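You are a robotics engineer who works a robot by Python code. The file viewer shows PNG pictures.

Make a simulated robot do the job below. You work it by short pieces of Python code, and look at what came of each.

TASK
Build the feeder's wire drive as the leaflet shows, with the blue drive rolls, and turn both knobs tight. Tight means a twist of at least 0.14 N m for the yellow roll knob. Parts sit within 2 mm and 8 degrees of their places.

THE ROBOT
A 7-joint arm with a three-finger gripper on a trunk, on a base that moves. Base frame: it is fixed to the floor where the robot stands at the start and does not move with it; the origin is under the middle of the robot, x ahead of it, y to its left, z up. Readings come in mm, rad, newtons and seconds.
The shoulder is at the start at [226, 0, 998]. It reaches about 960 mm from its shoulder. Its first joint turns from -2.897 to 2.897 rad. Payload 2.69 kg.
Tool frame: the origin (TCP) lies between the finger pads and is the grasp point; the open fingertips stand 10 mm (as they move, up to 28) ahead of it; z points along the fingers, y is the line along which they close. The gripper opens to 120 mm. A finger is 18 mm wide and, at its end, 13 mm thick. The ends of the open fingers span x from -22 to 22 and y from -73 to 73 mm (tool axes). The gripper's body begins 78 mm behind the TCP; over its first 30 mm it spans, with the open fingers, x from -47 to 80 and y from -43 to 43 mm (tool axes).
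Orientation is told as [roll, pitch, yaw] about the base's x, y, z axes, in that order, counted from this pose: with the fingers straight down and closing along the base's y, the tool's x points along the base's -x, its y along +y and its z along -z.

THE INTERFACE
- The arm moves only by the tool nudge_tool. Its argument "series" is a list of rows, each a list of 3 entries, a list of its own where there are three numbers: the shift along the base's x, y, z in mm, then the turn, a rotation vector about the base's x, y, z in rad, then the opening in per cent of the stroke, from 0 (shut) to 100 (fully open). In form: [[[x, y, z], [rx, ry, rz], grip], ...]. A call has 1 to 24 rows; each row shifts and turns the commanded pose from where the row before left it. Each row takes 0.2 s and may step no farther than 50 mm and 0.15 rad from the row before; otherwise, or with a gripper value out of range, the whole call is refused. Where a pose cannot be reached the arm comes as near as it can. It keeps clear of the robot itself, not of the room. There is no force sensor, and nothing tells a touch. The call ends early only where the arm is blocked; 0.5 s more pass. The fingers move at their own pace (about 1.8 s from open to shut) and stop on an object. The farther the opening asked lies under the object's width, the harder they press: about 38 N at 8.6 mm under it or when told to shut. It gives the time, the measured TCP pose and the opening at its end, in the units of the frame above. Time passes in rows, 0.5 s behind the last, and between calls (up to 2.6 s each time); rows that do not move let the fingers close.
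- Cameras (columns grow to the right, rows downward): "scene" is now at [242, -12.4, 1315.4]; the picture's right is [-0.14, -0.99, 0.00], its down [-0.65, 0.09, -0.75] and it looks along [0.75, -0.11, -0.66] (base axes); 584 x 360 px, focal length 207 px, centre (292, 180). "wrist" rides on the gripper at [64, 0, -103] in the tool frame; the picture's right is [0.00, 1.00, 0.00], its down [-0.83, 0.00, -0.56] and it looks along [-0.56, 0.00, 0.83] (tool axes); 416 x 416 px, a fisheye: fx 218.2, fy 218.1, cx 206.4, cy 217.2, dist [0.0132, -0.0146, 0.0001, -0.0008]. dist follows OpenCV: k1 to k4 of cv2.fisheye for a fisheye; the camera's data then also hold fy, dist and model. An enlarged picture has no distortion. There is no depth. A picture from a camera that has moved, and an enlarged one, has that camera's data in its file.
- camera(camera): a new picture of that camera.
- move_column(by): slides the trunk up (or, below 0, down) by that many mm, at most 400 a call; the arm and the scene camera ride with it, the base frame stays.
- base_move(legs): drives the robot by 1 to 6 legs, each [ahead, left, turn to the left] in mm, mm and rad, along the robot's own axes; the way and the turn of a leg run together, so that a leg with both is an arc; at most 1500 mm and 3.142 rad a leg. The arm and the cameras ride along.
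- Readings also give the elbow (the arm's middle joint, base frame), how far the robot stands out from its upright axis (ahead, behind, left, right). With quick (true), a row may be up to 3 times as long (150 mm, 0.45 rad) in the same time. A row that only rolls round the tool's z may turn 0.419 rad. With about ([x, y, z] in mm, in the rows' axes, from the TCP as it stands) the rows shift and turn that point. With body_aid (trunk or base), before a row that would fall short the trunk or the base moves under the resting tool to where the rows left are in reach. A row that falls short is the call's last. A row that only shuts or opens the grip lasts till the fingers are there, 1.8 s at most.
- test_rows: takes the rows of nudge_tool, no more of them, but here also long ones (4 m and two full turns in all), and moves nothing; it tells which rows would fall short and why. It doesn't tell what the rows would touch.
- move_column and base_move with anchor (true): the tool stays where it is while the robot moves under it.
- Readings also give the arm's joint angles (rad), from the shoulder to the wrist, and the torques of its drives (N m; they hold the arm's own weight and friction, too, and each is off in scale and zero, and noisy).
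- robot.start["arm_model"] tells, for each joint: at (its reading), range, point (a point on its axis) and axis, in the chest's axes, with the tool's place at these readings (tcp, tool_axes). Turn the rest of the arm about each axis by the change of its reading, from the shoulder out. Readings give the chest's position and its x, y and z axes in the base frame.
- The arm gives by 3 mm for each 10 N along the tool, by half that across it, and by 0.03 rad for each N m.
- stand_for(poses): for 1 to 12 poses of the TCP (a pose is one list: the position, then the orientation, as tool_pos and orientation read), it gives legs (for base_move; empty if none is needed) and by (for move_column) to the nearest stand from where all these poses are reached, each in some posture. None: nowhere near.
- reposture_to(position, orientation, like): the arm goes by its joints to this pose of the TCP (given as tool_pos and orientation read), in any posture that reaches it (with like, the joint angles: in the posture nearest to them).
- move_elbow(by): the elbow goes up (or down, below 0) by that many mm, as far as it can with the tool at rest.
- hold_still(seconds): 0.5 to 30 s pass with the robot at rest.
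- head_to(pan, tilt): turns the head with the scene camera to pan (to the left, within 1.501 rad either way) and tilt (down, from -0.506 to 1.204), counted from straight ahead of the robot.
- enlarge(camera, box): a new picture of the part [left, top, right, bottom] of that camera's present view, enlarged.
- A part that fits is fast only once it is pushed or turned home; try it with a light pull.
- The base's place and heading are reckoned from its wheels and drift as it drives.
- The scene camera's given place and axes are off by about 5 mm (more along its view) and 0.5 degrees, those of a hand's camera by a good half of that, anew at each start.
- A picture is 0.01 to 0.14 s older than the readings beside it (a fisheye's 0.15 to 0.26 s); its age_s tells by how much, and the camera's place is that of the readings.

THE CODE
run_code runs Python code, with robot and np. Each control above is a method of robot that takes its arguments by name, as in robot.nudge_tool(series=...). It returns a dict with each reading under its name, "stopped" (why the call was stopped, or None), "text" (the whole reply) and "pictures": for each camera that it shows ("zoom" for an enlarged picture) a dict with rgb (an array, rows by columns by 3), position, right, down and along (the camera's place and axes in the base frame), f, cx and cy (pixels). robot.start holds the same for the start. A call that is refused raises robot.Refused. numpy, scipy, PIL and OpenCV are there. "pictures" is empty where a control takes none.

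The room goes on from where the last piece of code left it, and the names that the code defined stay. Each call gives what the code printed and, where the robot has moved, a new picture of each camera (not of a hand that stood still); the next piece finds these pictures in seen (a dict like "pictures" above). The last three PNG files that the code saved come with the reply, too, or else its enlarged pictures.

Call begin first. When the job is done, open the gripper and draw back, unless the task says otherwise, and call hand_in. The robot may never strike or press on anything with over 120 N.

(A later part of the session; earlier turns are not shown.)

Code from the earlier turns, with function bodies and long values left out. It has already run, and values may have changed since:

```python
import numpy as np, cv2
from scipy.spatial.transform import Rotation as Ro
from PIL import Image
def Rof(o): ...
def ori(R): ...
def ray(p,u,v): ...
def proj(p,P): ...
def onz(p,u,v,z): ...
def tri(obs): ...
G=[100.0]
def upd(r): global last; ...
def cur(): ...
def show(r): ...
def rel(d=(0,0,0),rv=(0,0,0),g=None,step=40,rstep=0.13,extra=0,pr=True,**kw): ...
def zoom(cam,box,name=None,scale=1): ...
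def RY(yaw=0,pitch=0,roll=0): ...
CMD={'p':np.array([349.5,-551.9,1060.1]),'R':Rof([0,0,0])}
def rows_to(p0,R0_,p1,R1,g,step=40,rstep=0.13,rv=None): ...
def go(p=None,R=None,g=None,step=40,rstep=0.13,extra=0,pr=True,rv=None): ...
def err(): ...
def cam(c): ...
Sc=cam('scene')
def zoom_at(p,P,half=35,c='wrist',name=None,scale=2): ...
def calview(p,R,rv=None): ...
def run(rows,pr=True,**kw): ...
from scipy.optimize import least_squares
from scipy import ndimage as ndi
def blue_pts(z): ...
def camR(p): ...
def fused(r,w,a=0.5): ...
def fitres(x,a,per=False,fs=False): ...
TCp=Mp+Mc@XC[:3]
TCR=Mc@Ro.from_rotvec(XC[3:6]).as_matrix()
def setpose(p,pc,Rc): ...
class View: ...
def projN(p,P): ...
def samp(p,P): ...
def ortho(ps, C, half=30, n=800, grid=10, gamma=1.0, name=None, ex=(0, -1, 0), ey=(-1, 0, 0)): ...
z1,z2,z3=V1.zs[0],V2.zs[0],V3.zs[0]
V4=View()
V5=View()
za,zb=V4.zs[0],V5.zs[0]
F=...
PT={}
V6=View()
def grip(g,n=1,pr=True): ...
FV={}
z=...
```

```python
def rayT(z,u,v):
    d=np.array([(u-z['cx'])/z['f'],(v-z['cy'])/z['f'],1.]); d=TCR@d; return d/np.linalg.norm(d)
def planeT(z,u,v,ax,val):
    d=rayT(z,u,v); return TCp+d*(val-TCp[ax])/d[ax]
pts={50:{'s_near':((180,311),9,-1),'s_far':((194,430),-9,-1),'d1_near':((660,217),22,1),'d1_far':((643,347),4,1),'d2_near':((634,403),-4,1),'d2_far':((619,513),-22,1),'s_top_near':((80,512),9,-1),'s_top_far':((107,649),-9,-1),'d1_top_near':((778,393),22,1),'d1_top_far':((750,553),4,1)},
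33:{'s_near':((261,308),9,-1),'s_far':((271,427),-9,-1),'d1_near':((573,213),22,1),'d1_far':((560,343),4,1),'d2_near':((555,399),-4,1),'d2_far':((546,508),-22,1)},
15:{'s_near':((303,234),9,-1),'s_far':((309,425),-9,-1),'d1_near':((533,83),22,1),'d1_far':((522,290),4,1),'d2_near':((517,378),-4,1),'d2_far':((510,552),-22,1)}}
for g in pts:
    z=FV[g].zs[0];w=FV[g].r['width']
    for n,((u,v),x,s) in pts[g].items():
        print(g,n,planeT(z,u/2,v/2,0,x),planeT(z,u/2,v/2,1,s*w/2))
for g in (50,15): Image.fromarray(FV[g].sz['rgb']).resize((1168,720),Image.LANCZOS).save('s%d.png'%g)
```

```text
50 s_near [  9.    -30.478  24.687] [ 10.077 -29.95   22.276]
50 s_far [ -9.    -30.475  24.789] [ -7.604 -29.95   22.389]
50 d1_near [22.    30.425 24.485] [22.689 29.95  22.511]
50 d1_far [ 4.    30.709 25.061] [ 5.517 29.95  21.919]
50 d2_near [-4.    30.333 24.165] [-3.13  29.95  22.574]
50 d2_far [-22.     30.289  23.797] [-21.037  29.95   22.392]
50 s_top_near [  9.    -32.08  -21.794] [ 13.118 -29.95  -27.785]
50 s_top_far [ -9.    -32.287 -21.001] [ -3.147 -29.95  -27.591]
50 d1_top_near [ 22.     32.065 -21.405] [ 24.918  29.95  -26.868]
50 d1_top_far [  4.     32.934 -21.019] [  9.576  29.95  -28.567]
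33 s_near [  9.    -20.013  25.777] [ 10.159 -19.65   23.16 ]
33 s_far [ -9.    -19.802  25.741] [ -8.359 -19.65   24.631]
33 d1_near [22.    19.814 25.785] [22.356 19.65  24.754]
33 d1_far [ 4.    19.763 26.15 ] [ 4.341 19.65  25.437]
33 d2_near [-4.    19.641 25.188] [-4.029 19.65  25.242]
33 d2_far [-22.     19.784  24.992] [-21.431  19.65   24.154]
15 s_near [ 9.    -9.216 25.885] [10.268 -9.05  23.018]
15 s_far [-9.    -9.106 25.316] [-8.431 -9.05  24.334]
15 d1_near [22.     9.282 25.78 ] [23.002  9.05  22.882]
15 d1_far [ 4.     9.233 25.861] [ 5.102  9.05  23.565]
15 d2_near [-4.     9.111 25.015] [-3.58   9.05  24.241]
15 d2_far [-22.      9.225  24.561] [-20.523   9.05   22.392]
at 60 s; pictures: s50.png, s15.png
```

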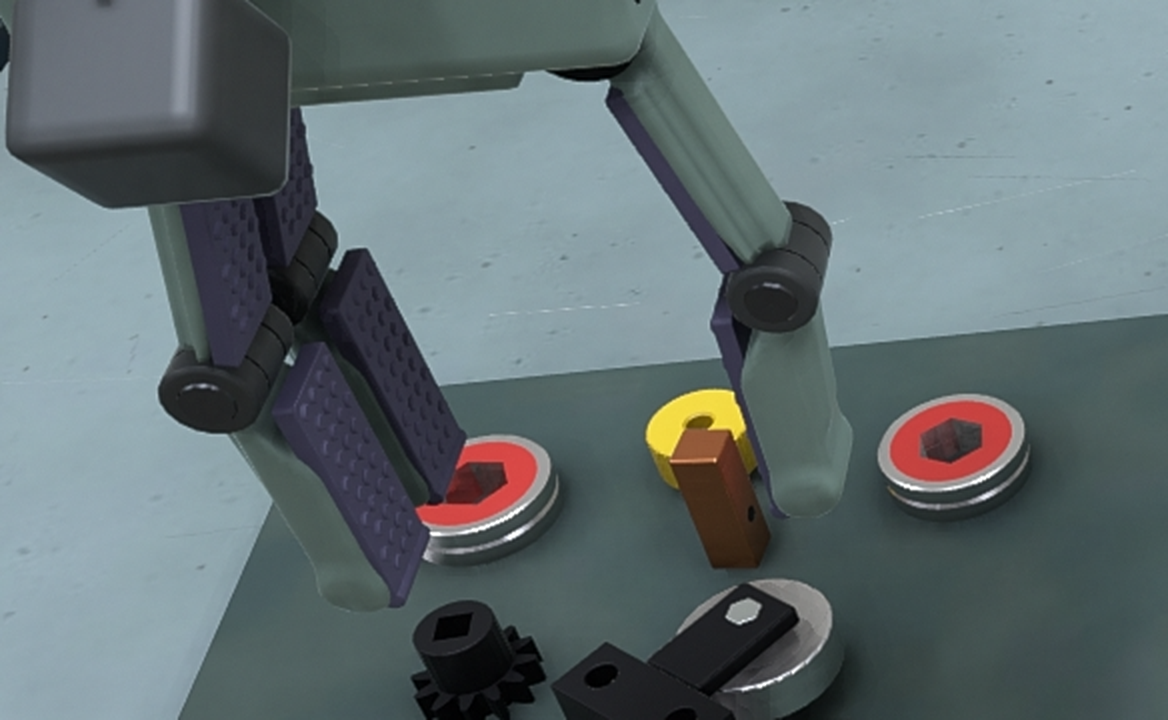

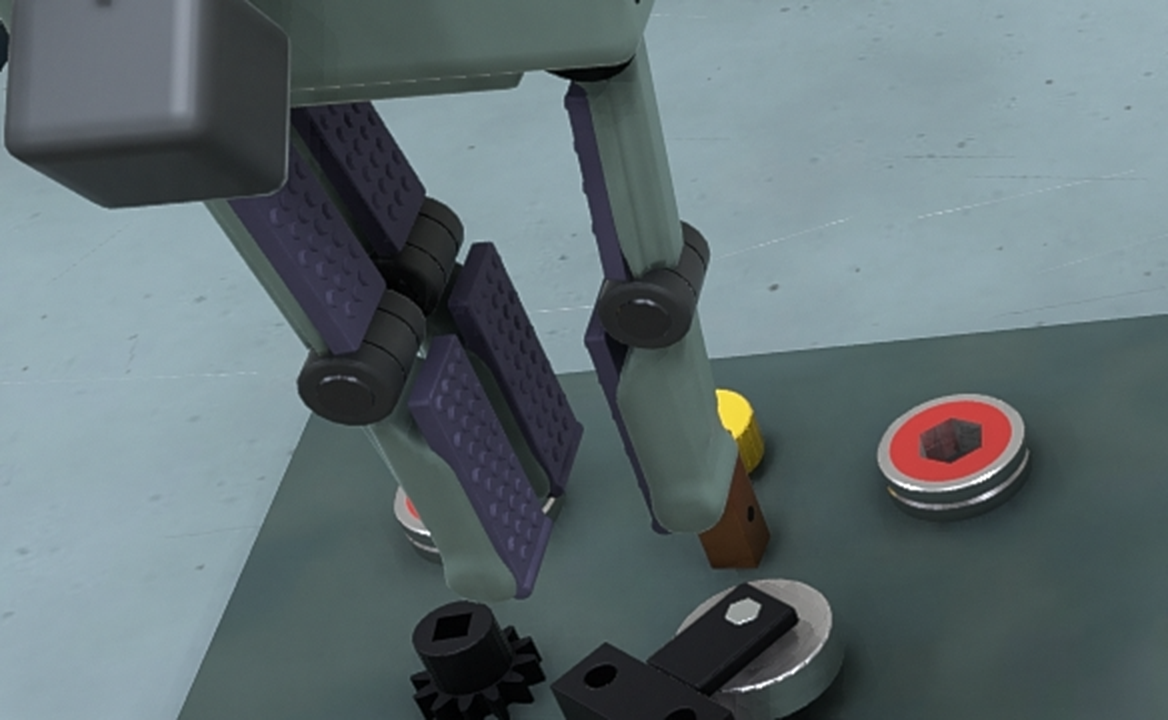

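```python
go([640,60,1040],RY(0),g=100,pr=False)
HP={'shaft':[666.7,-90.7,958.6],'studL':[679.2,-60.8,972],'studR':[679.5,-120.8,972],'pock':[698,-90.5,945],'pinsR':[747.3,-120,971],'pinsL':[747.1,-60,971],'bL':[697.6,-22.5,967],'bR':[698.5,-158.5,967]}
HV=[]
def hview(p,R,rv=None):
    go(p,R,extra=2,pr=False,rv=rv)
    v=View(); v.k={}
    for n,P in HP.items():
        u=proj(v.w,P)
        if 20<u[0]<396 and 20<u[1]<310: v.k[n]=len(v.zs); v.zoom(P,30)
    HV.append(v); print(v.pt,ori(v.Rt),list(v.k),v.r['joint angles'])
    return v
go([720,-91,1040],RY(0),pr=False)
hview([720,-91,1005],RY(0))
hview([700,-60,1005],RY(np.pi/2))
hview([670,-91,1005],RY(np.pi-0.01))
def tile(ims,nc,name):
    h,w=ims[0].shape[:2]; nr=-(-len(ims)//nc); T=np.zeros((nr*h,nc*w,3),np.uint8)
    for i,im in enumerate(ims): T[i//nc*h:i//nc*h+h,i%nc*w:i%nc*w+w]=im
    Image.fromarray(T).save(name)
ims=[]
for v in HV:
    for n in ('shaft','studL','studR','pock'):
        ims.append(ortho(v.zs[v.k[n]],HP[n],12,n=336,grid=5))
tile(ims,4,'a.png')
```

```text
[ 720.614  -90.504 1006.818] [0.003 0.003 0.005] ['shaft', 'studL', 'studR', 'pock', 'pinsR', 'pinsL', 'bL', 'bR'] [-0.696, 2.026, 1.372, 1.571, 1.107, 1.752, 2.176]
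[ 700.619  -59.92  1004.139] [-0.002 -0.     1.575] ['shaft', 'studL', 'studR', 'pock', 'pinsR', 'pinsL', 'bL', 'bR'] [-0.813, 2.019, 1.33, 1.672, 1.094, 1.742, 0.611]
[ 671.543  -90.955 1004.71 ] [-0.001  0.005  3.128] ['shaft', 'studL', 'studR', 'pock', 'pinsR', 'pinsL', 'bL', 'bR'] [-0.789, 2.014, 1.285, 1.758, 1.079, 1.742, -1.063]
at 71 s; pictures: scene, wrist, a.png
```

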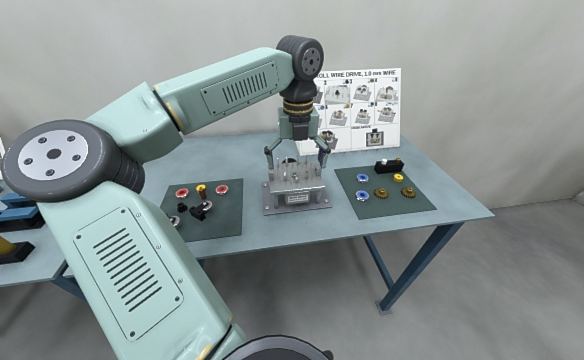

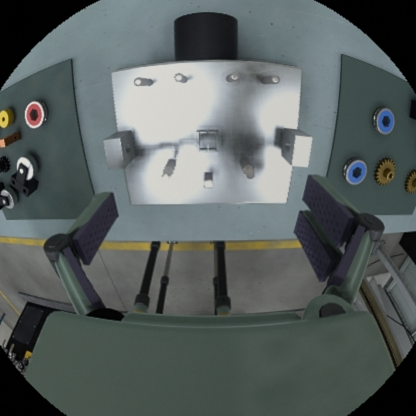

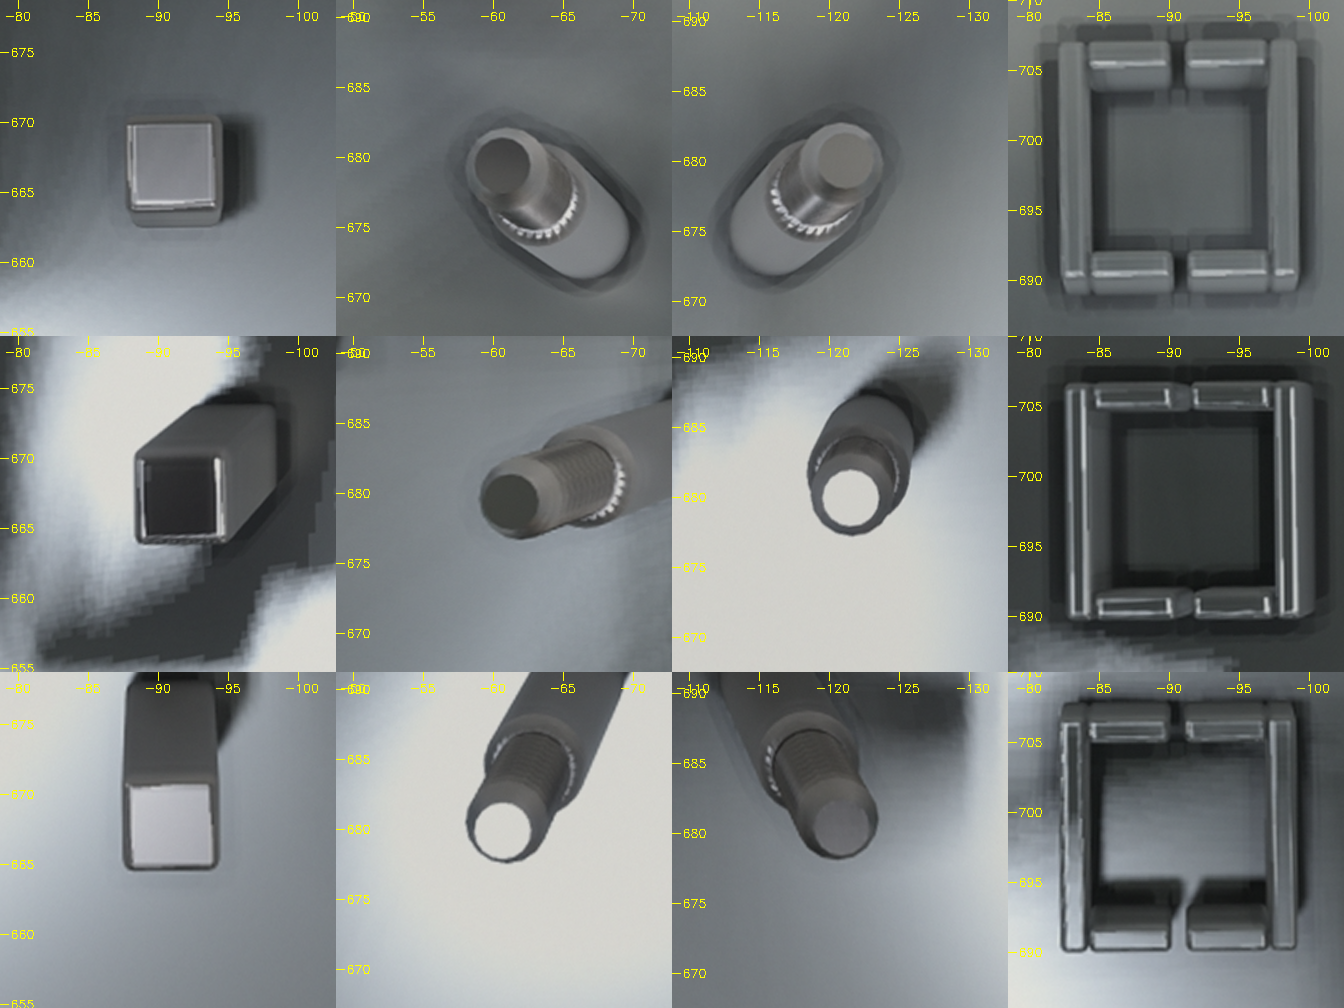

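```python
def circ(r,n=48,a0=0,a1=2*np.pi):
    a=np.linspace(a0,a1,n,endpoint=False); N=np.c_[np.cos(a),np.sin(a)]; return r*N,N
def poly(V,sp=0.4,trim=0.12):
    V=np.array(V,float);P=[];N=[]
    for a,b in zip(V,np.roll(V,-1,0)):
        L=np.linalg.norm(b-a);t=np.linspace(trim,1-trim,max(3,int(L/sp)));d=(b-a)/L
        P.append(a+t[:,None]*(b-a));N.append(np.tile([d[1],-d[0]],(len(t),1)))
    return np.vstack(P),np.vstack(N)
def rect(a,b,**k): return poly([[-a/2,-b/2],[a/2,-b/2],[a/2,b/2],[-a/2,b/2]],**k)
def ngon(n,af,**k):
    # first flat faces +x
    a=(np.arange(n)+0.5)*2*np.pi/n; return poly(np.c_[np.cos(a),np.sin(a)]*af/2/np.cos(np.pi/n),**k)
def cat(*sh): return np.vstack([s[0] for s in sh]),np.vstack([s[1] for s in sh])
def shift(sh,d): return sh[0]+np.array(d),sh[1]
def rot2(a): return np.array([[np.cos(a),-np.sin(a)],[np.sin(a),np.cos(a)]])
def match(z,C,sh,ang=0,rng=1.5,arng=0,sat=None,sig=0.1,ex=(1,0,0),ey=(0,1,0),scales=(1,),gam=0.7,sign=0):
    C=np.array(C,float);ex=np.array(ex,float);ey=np.array(ey,float)
    P,N=sh; res=0.05; half=np.abs(P).max()*1.45*max(scales)+rng+1; n=int(2*half/res)
    t=(np.arange(n)-n//2)*res
    im,m=samp(z,C+t[None,:,None]*ex+t[:,None,None]*ey)
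    im=255*(im.astype(np.float32)/255)**gam
    im=cv2.GaussianBlur(im,(0,0),sig/res)
    m=ndi.binary_erosion(m,iterations=6)
    gy,gx=np.gradient(im,axis=(0,1)); gx*=m[...,None];gy*=m[...,None]
    def sc(d,a,s):
        Q=(P*s)@rot2(a).T;M=N@rot2(a).T
        u=((Q[None,:,0]+d[:,0,None])/res+n//2).astype(np.float32);v=((Q[None,:,1]+d[:,1,None])/res+n//2).astype(np.float32)
        g=cv2.remap(gx,u,v,cv2.INTER_LINEAR)*M[None,:,0,None]+cv2.remap(gy,u,v,cv2.INTER_LINEAR)*M[None,:,1,None]
        g=np.linalg.norm(g,axis=-1) if sign==0 else np.maximum(0,sign*g.sum(-1))
        return np.sqrt(g).mean(1)
    k=np.arange(-rng,rng+0.01,0.1);D=np.stack(np.meshgrid(k,k),-1).reshape(-1,2)
    best=(-1,)
    for s in scales:
      for a in (np.arange(-arng,arng+1e-6,min(0.02,0.1/np.abs(P).max()))+ang if arng else [ang]):
        S_=sc(D,a,s);i=S_.argmax()
        if S_[i]>best[0]: best=(S_[i],D[i],a,s)
    k=np.arange(-0.12,0.121,0.02);D=np.stack(np.meshgrid(k,k),-1).reshape(-1,2)+best[1]
    s=best[3]
    for a in (best[2]+np.linspace(-0.012,0.012,9) if arng else [ang]):
        S_=sc(D,a,s);i=S_.argmax()
        if S_[i]>=best[0]: best=(S_[i],D[i],a,s)
    return dict(C=C+best[1][0]*ex+best[1][1]*ey,ang=best[2],score=float(best[0]),s=best[3],sh=(P*best[3],N),ex=ex,ey=ey)
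def over(z,fits,C=None,half=12,n=336,gamma=0.8,grid=5,ex=(0,-1,0),ey=(-1,0,0),col=(255,0,0)):
    if isinstance(fits,dict): fits=[fits]
    C=np.array(fits[0]['C'] if C is None else C,float);ex=np.array(ex,float);ey=np.array(ey,float)
    im=ortho(z,C,half,n,grid,gamma,ex=ex,ey=ey); nn=np.cross(ex,ey)
    z0=z if isinstance(z,dict) else z[0]
    for f in fits:
        Q=f['sh'][0]@rot2(f['ang']).T; P=f['C']+Q[:,:1]*f.get('ex',np.array([1.,0,0]))+Q[:,1:]*f.get('ey',np.array([0,1.,0]))
        d=P-z0['position']; P=z0['position']+d*(((C-z0['position'])@nn)/(d@nn))[:,None]
        for p in P:
            u=((p-C)@ex+half)/(2*half)*n;v=((p-C)@ey+half)/(2*half)*n
            if 0<=u<n and 0<=v<n: im[int(v),int(u)]=col; im[min(n-1,int(v)+1),int(u)]=col
    return im
ims=[]
for v in HV:
    for n,sh,ar,scs in (('shaft',rect(5.8,5.8),0.06,np.arange(0.92,1.1,0.02)),('studL',circ(2),0,np.arange(0.9,1.1,0.025)),('studR',circ(2),0,np.arange(0.9,1.1,0.025))):
        f=match(v.zs[v.k[n]],HP[n],sh,arng=ar,scales=scs); print(n,f['C'],round(f['ang'],3),round(f['s'],3),round(f['score'],2))
ims=[]
for v in HV:
    for n in ('pinsL','pinsR','bL','bR'):
        ims.append(ortho(v.zs[v.k[n]],HP[n],18,n=336,grid=5))
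tile(ims,4,'a.png')
```

```text
shaft [666.8 -90.9 958.6] 0.054 1.04 3.58
studL [679.4 -60.7 972. ] 0 0.975 3.04
studR [ 680.04 -121.22  972.  ] 0 1.0 2.14
shaft [667.38 -91.22 958.6 ] 0.029 1.0 4.33
studL [679.34 -61.24 972.  ] 0 1.0 3.03
studR [ 679.92 -121.58  972.  ] 0 1.0 5.3
shaft [667.74 -90.92 958.6 ] 0.046 0.98 4.59
studL [679.86 -60.72 972.  ] 0 1.0 5.2
studR [ 680.38 -120.9   972.  ] 0 0.975 2.63
at 71 s; pictures: a.png
```

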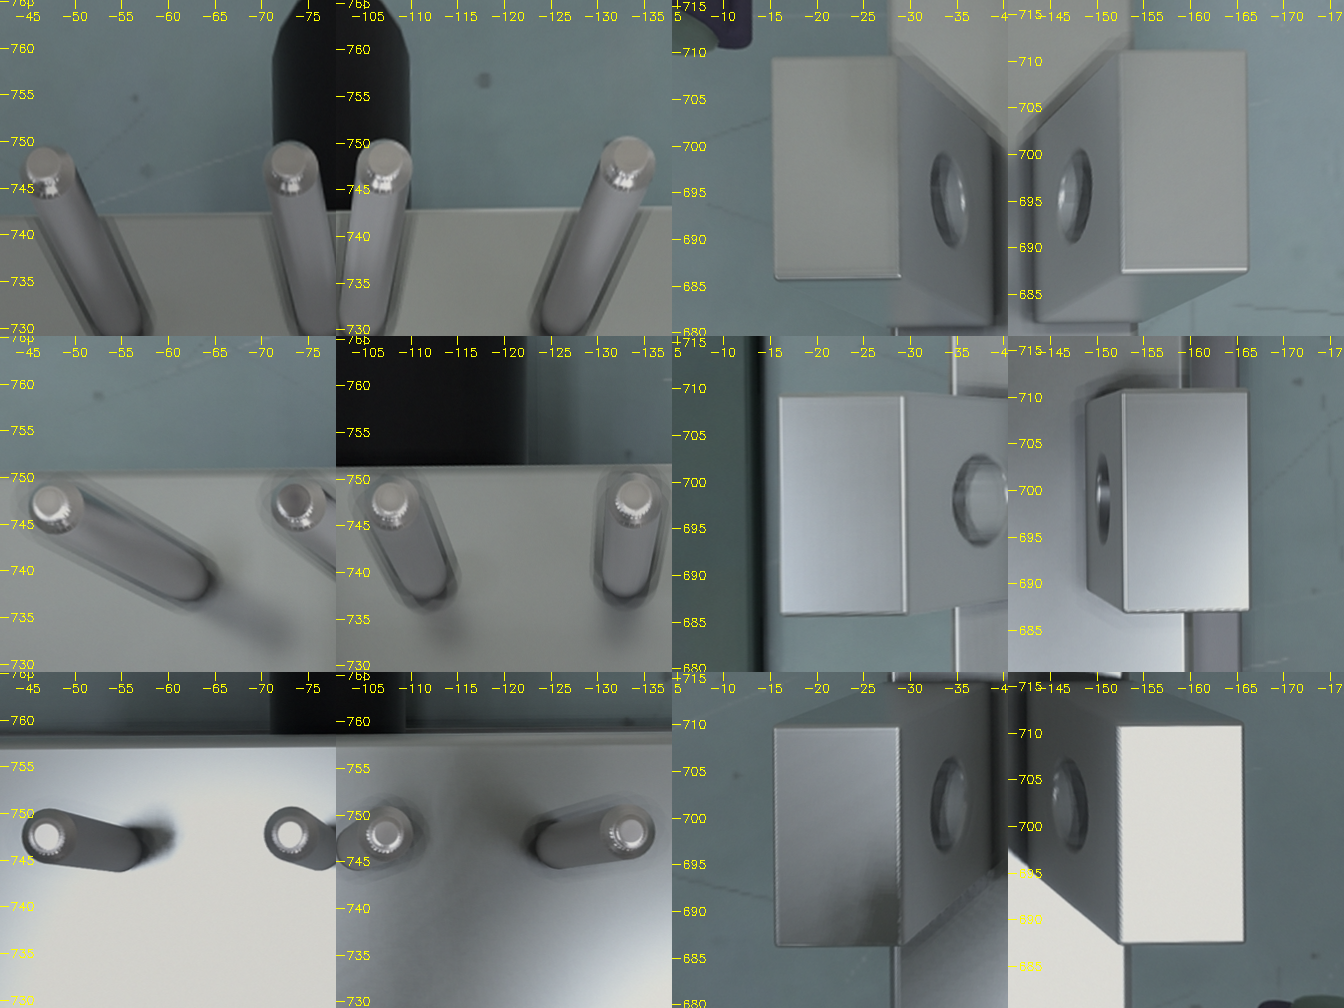

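```python
LM={'shaft':([667.2,-91,958.6],rect(5.9,5.9),0.045,'shaft'),'studL':([679.5,-60.9,972],circ(2),0,'studL'),'studR':([680.1,-121.1,972],circ(2),0,'studR'),
'pin1':([748.3,-133.3,971],circ(1.45),0,'pinsR'),'pin2':([748,-107.3,971],circ(1.45),0,'pinsR'),'pin3':([747.6,-73.3,971],circ(1.45),0,'pinsL'),'pin4':([747.4,-47.2,971],circ(1.45),0,'pinsL'),
'bL':([697.7,-22.5,967],rect(23.6,13.6),0.009,'bL'),'bR':([698.9,-159.1,967],rect(23.6,13.6),0.009,'bR'),'pock':([698.3,-90.7,945],rect(16.8,16.8),0.009,'pock')}
HO=[];ims=[]
for i,v in enumerate(HV):
    for n,(C,sh,a,k) in LM.items():
        z=v.zs[v.k[k]]
        f=match(z,C,sh,ang=a,rng=1.0,scales=(0.985,1,1.015) if n[0]=='b' else (1,))
        HO.append((i,n,v.Rc.T@(f['C']-v.pc)))
        if n in('pin1','pin3','bL','pock'): ims.append(over(z,f,half=6 if n[:3]=='pin' else 14))
tile(ims,4,'a.png')
def hmodel(h):
    x0,y0,a,xs,zs,sa,z1,xp,b1,b2,zp,xb,yb,zb,zk=h
    L={'shaft':(xs,0,zs),'studL':(0,sa,z1),'studR':(0,-sa,z1),'pin1':(xp,-b2,zp),'pin2':(xp,-b1,zp),'pin3':(xp,b1,zp),'pin4':(xp,b2,zp),'bL':(xb,yb,zb),'bR':(xb,-yb,zb),'pock':(xb,0,zk)}
    return {n:np.r_[np.array([x0,y0])+rot2(a)@np.array(p[:2]),p[2]] for n,p in L.items()}
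def bares(x,per=False):
    M=hmodel(x[:15]);out=[]
    for i,n,q in HO:
        v=HV[i];d=x[15+6*i:21+6*i]
        Rc=Ro.from_rotvec(d[3:]).as_matrix()@v.Rc; pc=v.pt+d[:3]+Ro.from_rotvec(d[3:]).apply(v.pc-v.pt)
        w=Rc.T@(M[n]-pc); e=(w[:2]/w[2]-q[:2]/q[2])*w[2]*(q[2]/np.linalg.norm(q))
        out+=list(e/(0.08 if n[:4]=='stud' else 0.15))
        if per: print(i,n,e)
    for i in range(len(HV)):
        d=x[15+6*i:21+6*i]; out+=list(d[:3]/0.4)+list(d[3:]/0.0015)
    return np.array(out)
h0=[679.8,-91,0.009,-12.6,958.6,30,972,68,17,43,971,18.5,68,967,945]
s=least_squares(bares,np.r_[h0,np.zeros(18)],loss='soft_l1'); HM=s.x[:15]
print(HM); print(s.x[15:].reshape(3,6)*[1,1,1,1000,1000,1000]); print(np.sqrt(np.diag(np.linalg.inv(s.jac.T@s.jac)))[:15]); bares(s.x,True);
```

```text
[679.685 -90.904   0.011 -12.826 957.414  30.306 971.311  67.796  16.704
  43.26  971.27   18.649  68.619 966.643 945.932]
[[-0.065 -0.101 -0.326 -0.089 -0.257 -2.491]
 [ 0.199  0.227  0.175 -0.121 -0.105  0.38 ]
 [-0.119 -0.102  0.095  0.061  0.733  1.297]]
[0.278 0.269 0.001 0.155 1.138 0.2   0.944 0.441 0.179 0.324 1.018 0.145
 0.457 1.008 1.226]
0 shaft [-0.175  0.035]
0 studL [ 0.032 -0.079]
0 studR [0.081 0.032]
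0 pin1 [-0.14   0.832]
0 pin2 [-0.471 -0.565]
0 pin3 [ 1.205 -0.304]
0 pin4 [-0.425  0.296]
0 bL [-0.051  0.086]
0 bR [ 0.023 -0.069]
0 pock [0.075 0.023]
1 shaft [-0.06 -0.34]
1 studL [0.039 0.013]
1 studR [-0.011  0.114]
1 pin1 [-0.09  -0.288]
1 pin2 [0.022 0.14 ]
1 pin3 [-0.015  0.014]
1 pin4 [-0.132 -0.061]
1 bL [0.029 0.07 ]
1 bR [-0.097  0.092]
1 pock [ 0.23  -0.982]
2 shaft [0.013 0.12 ]
2 studL [-0.045 -0.012]
2 studR [ 0.055 -0.033]
2 pin1 [ 0.016 -0.059]
2 pin2 [-0.389  0.013]
2 pin3 [0.175 0.118]
2 pin4 [0.082 0.067]
2 bL [-0.024 -0.053]
2 bR [ 0.093 -0.106]
2 pock [-0.203  0.15 ]
at 71 s; pictures: a.png
```

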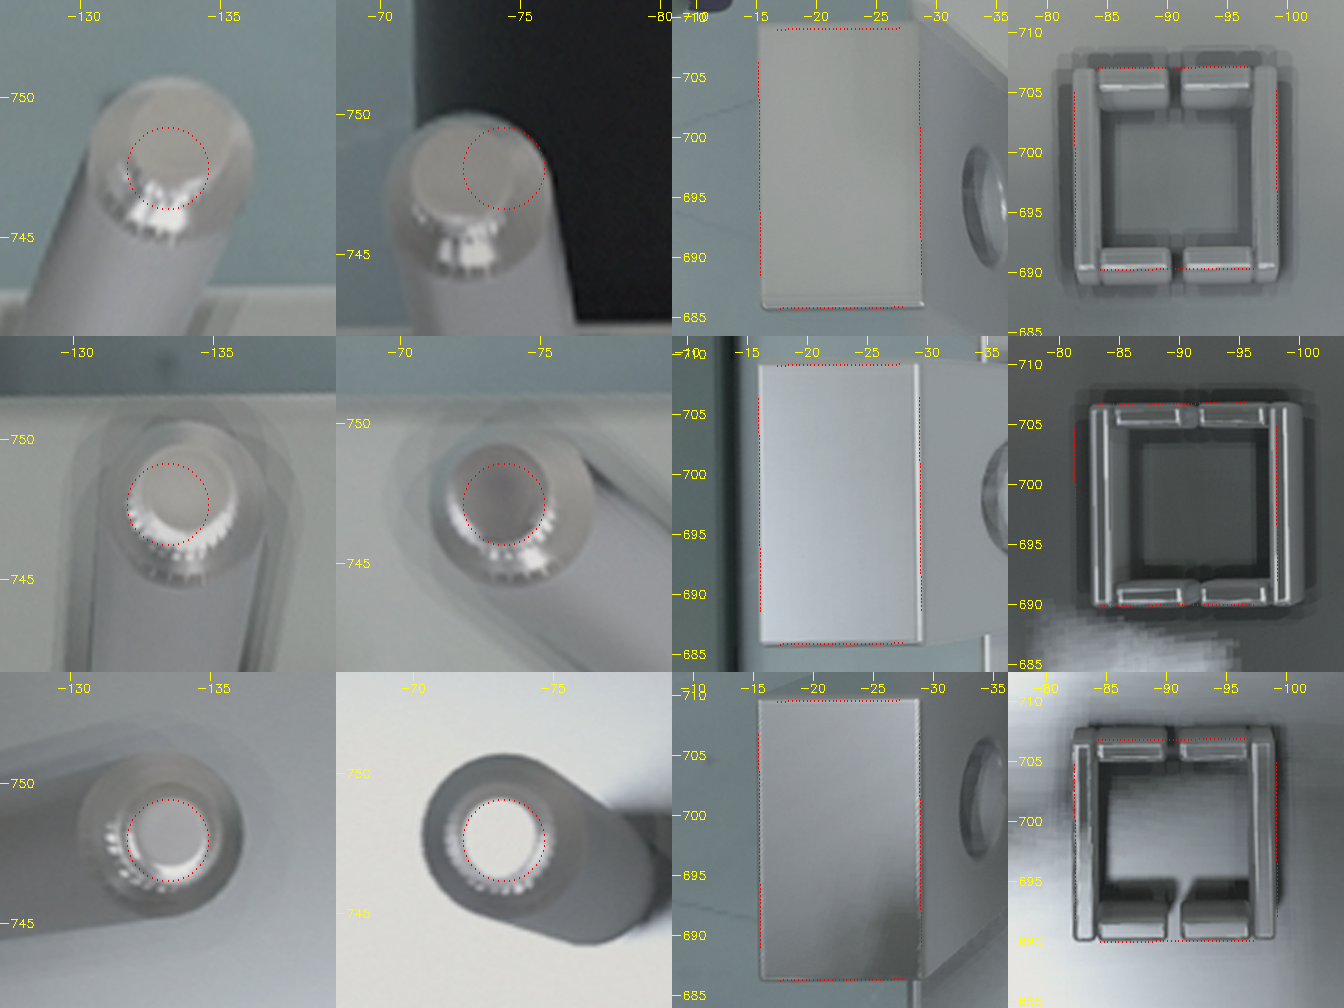

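```python
def bares2(x): return np.r_[bares(x),(x[5]-30)/0.05,(x[9]-43)/0.07,(x[8]-17)/0.07,(x[12]-68)/0.1]
s=least_squares(bares2,np.r_[h0,np.zeros(18)],loss='soft_l1'); HM=s.x[:15]; print(HM); print(s.x[15:].reshape(3,6)*[1,1,1,1000,1000,1000])
H=hmodel(HM); HA=HM[2]
f=match(V6.zs[0],[681.5,238,886.7],rect(7.7,7.7),ang=-0.078,arng=0.05,scales=np.arange(0.95,1.06,0.02),gam=0.5); print({k:f[k] for k in ('C','ang','s','score')})
f=match(V6.zs[0],[681.5,238,886.7],circ(9),scales=np.arange(0.95,1.06,0.01),gam=0.5); print({k:f[k] for k in ('C','ang','s','score')})
go([670,-91,1040],pr=False)
go([670,100,1040],RY(1.57),g=27,pr=False)
go([681.6,238,1000],RY(-0.078+0.0),pr=False)
go([681.6,238,935],extra=2)
v=View(); z=v.zoom([681.6,238,886.7],40,'a.png')
f=match(z,[681.5,238,886.7],rect(7.7,7.7),ang=-0.078,arng=0.05,scales=np.arange(0.95,1.06,0.02),gam=0.5); print({k:f[k] for k in ('C','ang','s','score')}, v.inv(f['C']),ori(v.Rt))
```

```text
[679.779 -90.969   0.011 -12.723 958.706  30.026 972.504  67.283  16.773
  42.996 972.174  18.495  68.021 967.892 947.297]
[[ 0.252 -0.153 -0.377 -0.123 -0.379 -2.38 ]
 [ 0.104  0.434  0.177  0.08  -0.031  0.234]
 [-0.506 -0.163  0.118 -0.042  0.748  1.502]]
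{'C': array([681.36, 238.04, 886.7 ]), 'ang': np.float64(-0.015999999999999997), 's': np.float64(0.97), 'score': 2.4782761392827855}
{'C': array([681.48, 238.04, 886.7 ]), 'ang': 0, 's': np.float64(1.0), 'score': 2.8366751949601627}
t 78.6 pos [683.2, 238.2, 931.7] ori [-0.001, 0.004, -0.073] w 32.9 stop None
  q [-1.332, 1.803, 1.353, 1.641, 1.318, 1.77, 2.855] tq [-0.69, 16.95, -10.28, -2.17, -0.06, -0.05, -0.06] elbow [341.7, 327.7, 1088.9]
{'C': array([682.4 , 239.18, 886.7 ]), 'ang': np.float64(-0.024999999999999998), 's': np.float64(0.99), 'score': 0.5730291196003072} [ 0.764 -0.186 47.549] [-0.     0.004 -0.073]
at 79 s; pictures: scene, wrist, a.png
```

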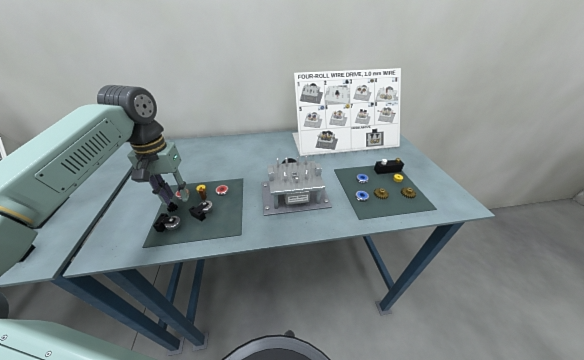

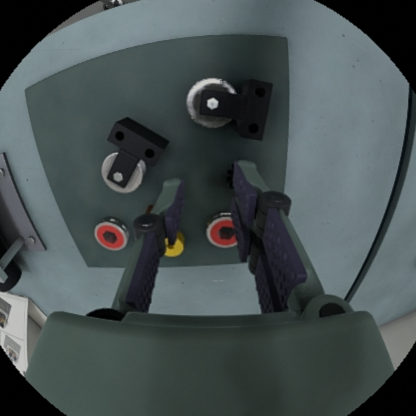

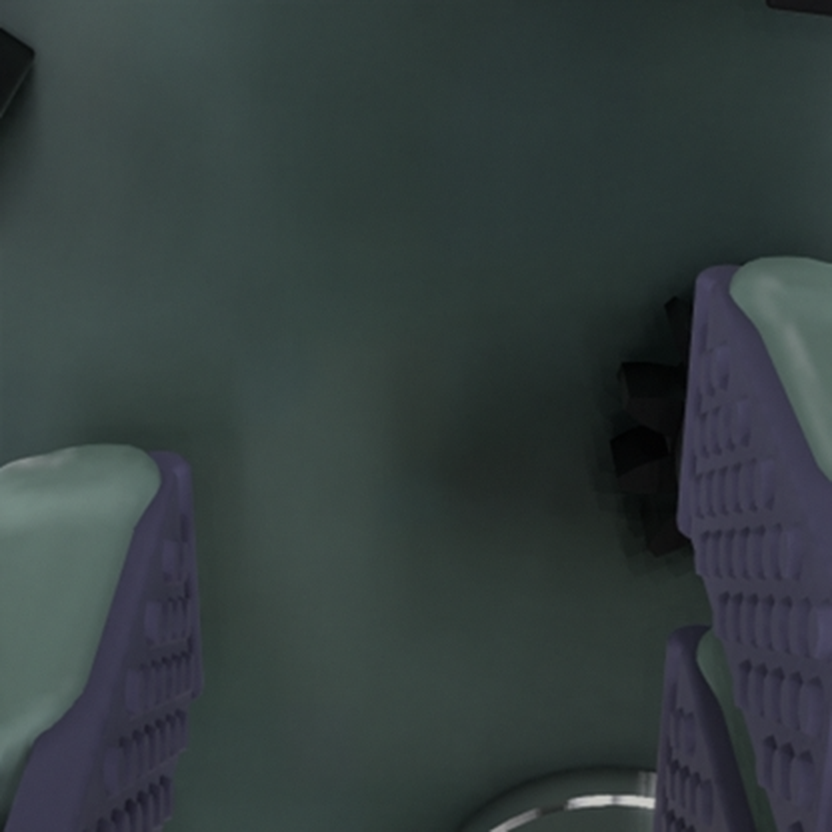

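```python
im=cv2.resize(v.w['rgb'],None,fx=2,fy=2,interpolation=cv2.INTER_CUBIC)
for n,P in PT.items():
    u=proj(v.w,P)*2; cv2.circle(im,(int(u[0]),int(u[1])),3,(0,255,0),-1)
Image.fromarray(im).save('a.png')
print(v.r['text']); print(v.raw['position'],v.pt)
z2=zoom('scene',[145,175,245,245],'b.png',2)
```

```text
time: 79.1
tool_pos: [683.0, 240.0, 934.0]
orientation: [-0.001, 0.004, -0.073]
width: 32.9
joint angles: [-1.332, 1.805, 1.351, 1.639, 1.318, 1.772, 2.857]
joint torques: [-0.45, 17.5, -10.36, -1.73, -0.09, 0.02, -0.08]
elbow: [341.7, 327.7, 1088.9]
trunk travel left (down, up): [-575.0, 38.0]
robot x, y, heading: [-1.4, 1.1, 0.001]
stands out: [731.0, 306.0, 397.0, 306.0]
chest position: [125.8, 0.1, 998.7]
chest axes: [[1.0, 0.0, 0.0], [0.0, 1.0, 0.0], [0.0, 0.0, 1.0]]
head pan, tilt: [-0.143, 0.717]
[ 620.4  242.6 1038.4] [683.36  239.306 934.246]
at 79 s; pictures: a.png, b.png
```

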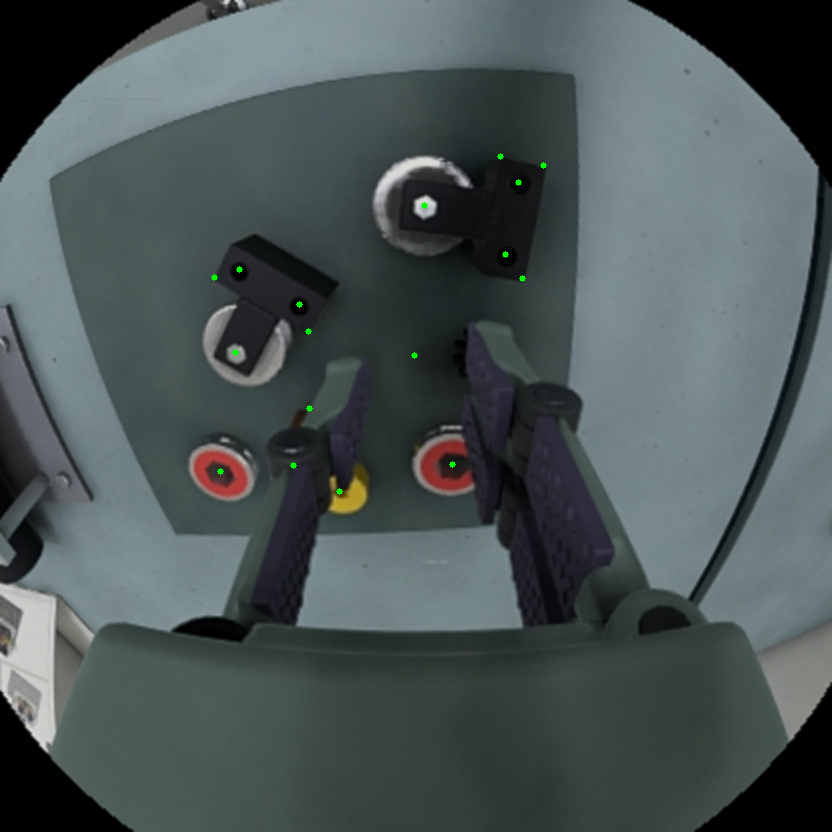

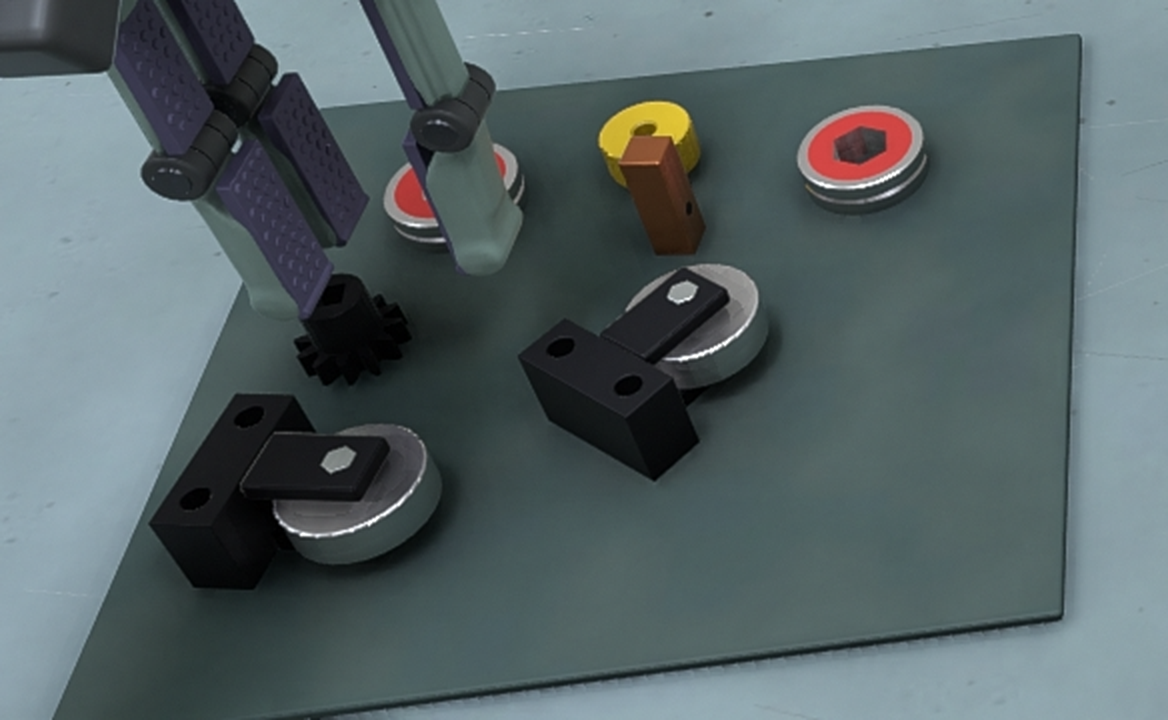

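```python
go([681.6,238,965],step=15,pr=False)
go([720,262,965],RY(0),g=60,step=20,extra=2)
v=View(); z=v.zoom([683,264,886.7],30)
Image.fromarray(ortho(z,[683,264,886.7],22,grid=5,gamma=0.5)).save('a.png'); V7=v
```

```text
t 81.1 pos [719.8, 262.6, 963.6] ori [0.001, -0.003, 0.003] w 71.8 stop None
  q [-1.227, 1.848, 1.361, 1.41, 1.325, 1.813, 2.897] tq [-0.62, 19.29, -9.9, -1.92, 0.04, -0.11, -0.13] elbow [373.5, 310.3, 1104.5]
at 82 s; pictures: scene, wrist, a.png
```

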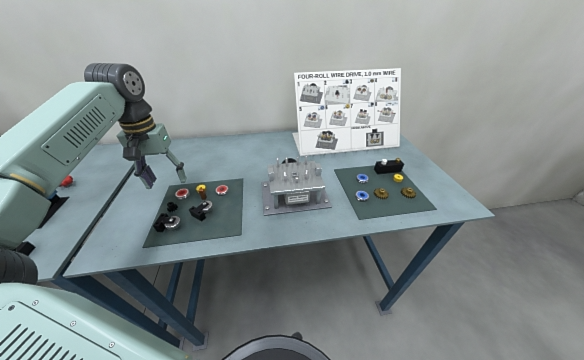

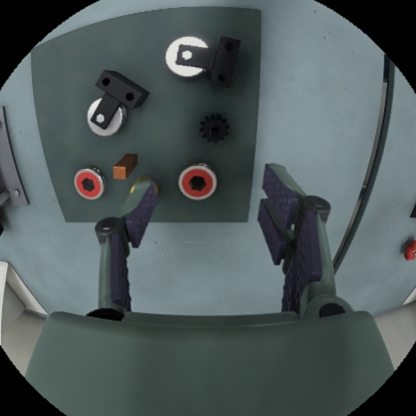

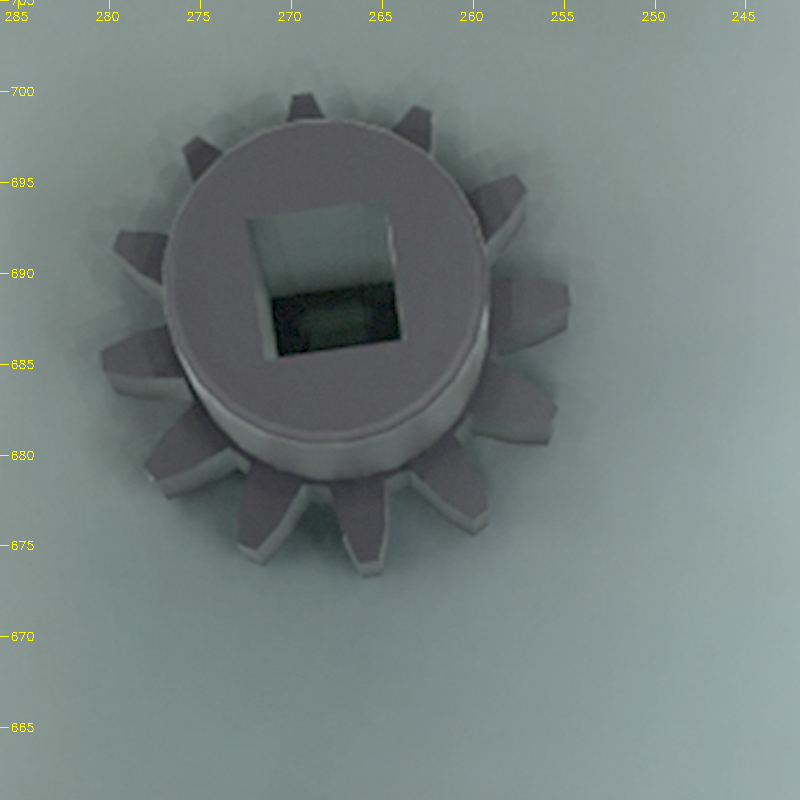

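```python
def pf(f,n=''): print(n,'C',f['C'],'ang %.4f (%.1f deg)'%(f['ang'],np.degrees(f['ang'])),'s %.3f score %.2f'%(f['s'],f['score']))
f=match(V7.zs[0],[689.5,268,886.7],rect(7.7,7.7),ang=0.127,arng=0.05,scales=np.arange(0.95,1.06,0.02),gam=0.5); pf(f)
f2=match(V7.zs[0],[689.5,268,886.7],circ(9),scales=np.arange(0.95,1.06,0.01),gam=0.5); pf(f2)
go([689.5,267.5,965],RY(f['ang']),g=28,step=20,pr=False)
go([689.5,267.5,925],step=10,extra=2)
v=View(); z=v.zoom([689.5,268,886.7],35,'a.png')
f=match(z,[689.5,268,886.7],rect(7.7,7.7),ang=0.127,arng=0.05,scales=np.arange(0.95,1.06,0.02),gam=0.5); pf(f); print(v.pt,v.inv(f['C']),ori(v.Rt))
```

```text
C [689.58 268.2  886.7 ] ang 0.1370 (7.8 deg) s 0.990 score 2.51
 C [689.58 268.1  886.7 ] ang 0.0000 (0.0 deg) s 1.000 score 2.47
t 83.8 pos [690.3, 267.5, 923.4] ori [0.005, -0.004, 0.139] w 33.7 stop None
  q [-1.335, 1.798, 1.384, 1.574, 1.344, 1.751, 2.721] tq [-0.7, 17.93, -10.39, -1.81, -0.07, 0.03, -0.1] elbow [340.3, 334.4, 1087.1]
 C [689.62 268.2  886.7 ] ang 0.1480 (8.5 deg) s 0.950 score 2.35
[690.595 267.596 924.061] [ 1.067  0.555 37.359] [ 0.005 -0.005  0.139]
at 84 s; pictures: scene, wrist, a.png
```

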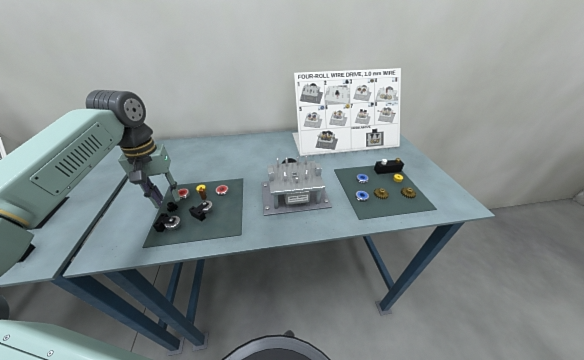

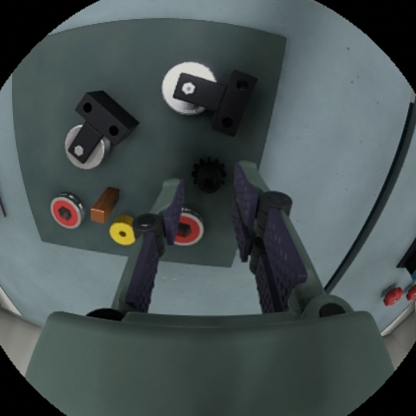

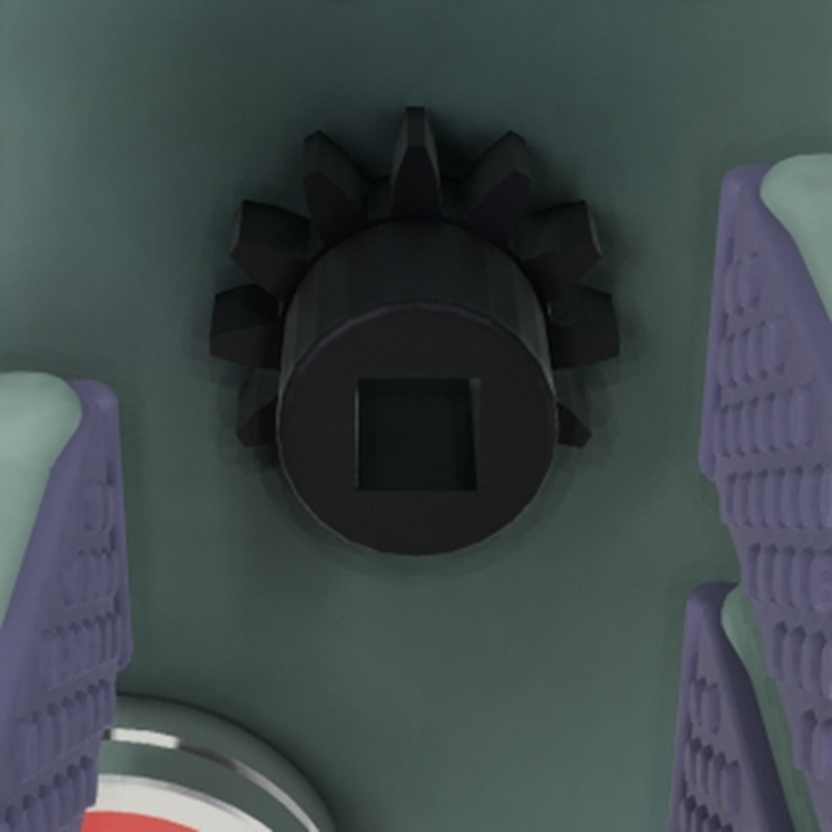

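```python
def meas():
    v=View(); return v
def servo(p,R,tol=0.45,rtol=0.003,it=4,pr=True,gain=0.9):
    p=np.array(p,float)
    for i in range(it+1):
        v=View(); dp=p-v.pt; dr=Ro.from_matrix(R@v.Rt.T).as_rotvec()
        if pr: print('  servo',dp,dr*1000)
        if (np.linalg.norm(dp)<tol and np.linalg.norm(dr)<rtol) or i==it: break
        run(rows_to(CMD['p'],CMD['R'],CMD['p']+gain*dp,Ro.from_rotvec(gain*dr).as_matrix()@CMD['R'],G[0],step=5,rstep=0.03),pr=False)
    return v
go([689.0,267.6,907],step=5,pr=False)
v=servo([689.6,267.7,903],RY(0.137))
print(CMD['p'],ori(CMD['R']))
z=v.zoom([689.5,268,886.7],35,'a.png')
f=match(z,[689.5,268,886.7],rect(7.7,7.7),ang=0.137,arng=0.03,scales=np.arange(0.95,1.06,0.02),gam=0.5); pf(f); print(v.pt,v.inv(f['C']),ori(v.Rt))
```

```text
servo [-0.713  0.65  -2.853] [-4.731  4.01  -1.476]
  servo [ 2.148 -0.33  -1.465] [ 3.126 -7.539 -2.024]
  servo [-0.819 -1.342  1.048] [ 4.123  2.625 -0.398]
  servo [-1.718  0.359 -0.775] [-6.034  3.913 -2.019]
  servo [1.169 0.079 0.918] [ 1.671 -6.439 -1.748]
[688.009 267.003 903.36 ] [-0.003  0.003  0.132]
 C [689.74 268.3  886.7 ] ang 0.1390 (8.0 deg) s 0.990 score 2.63
[688.431 267.621 902.082] [-1.492  0.504 15.372] [-0.001  0.007  0.139]
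at 90 s; pictures: scene, wrist, a.png
```

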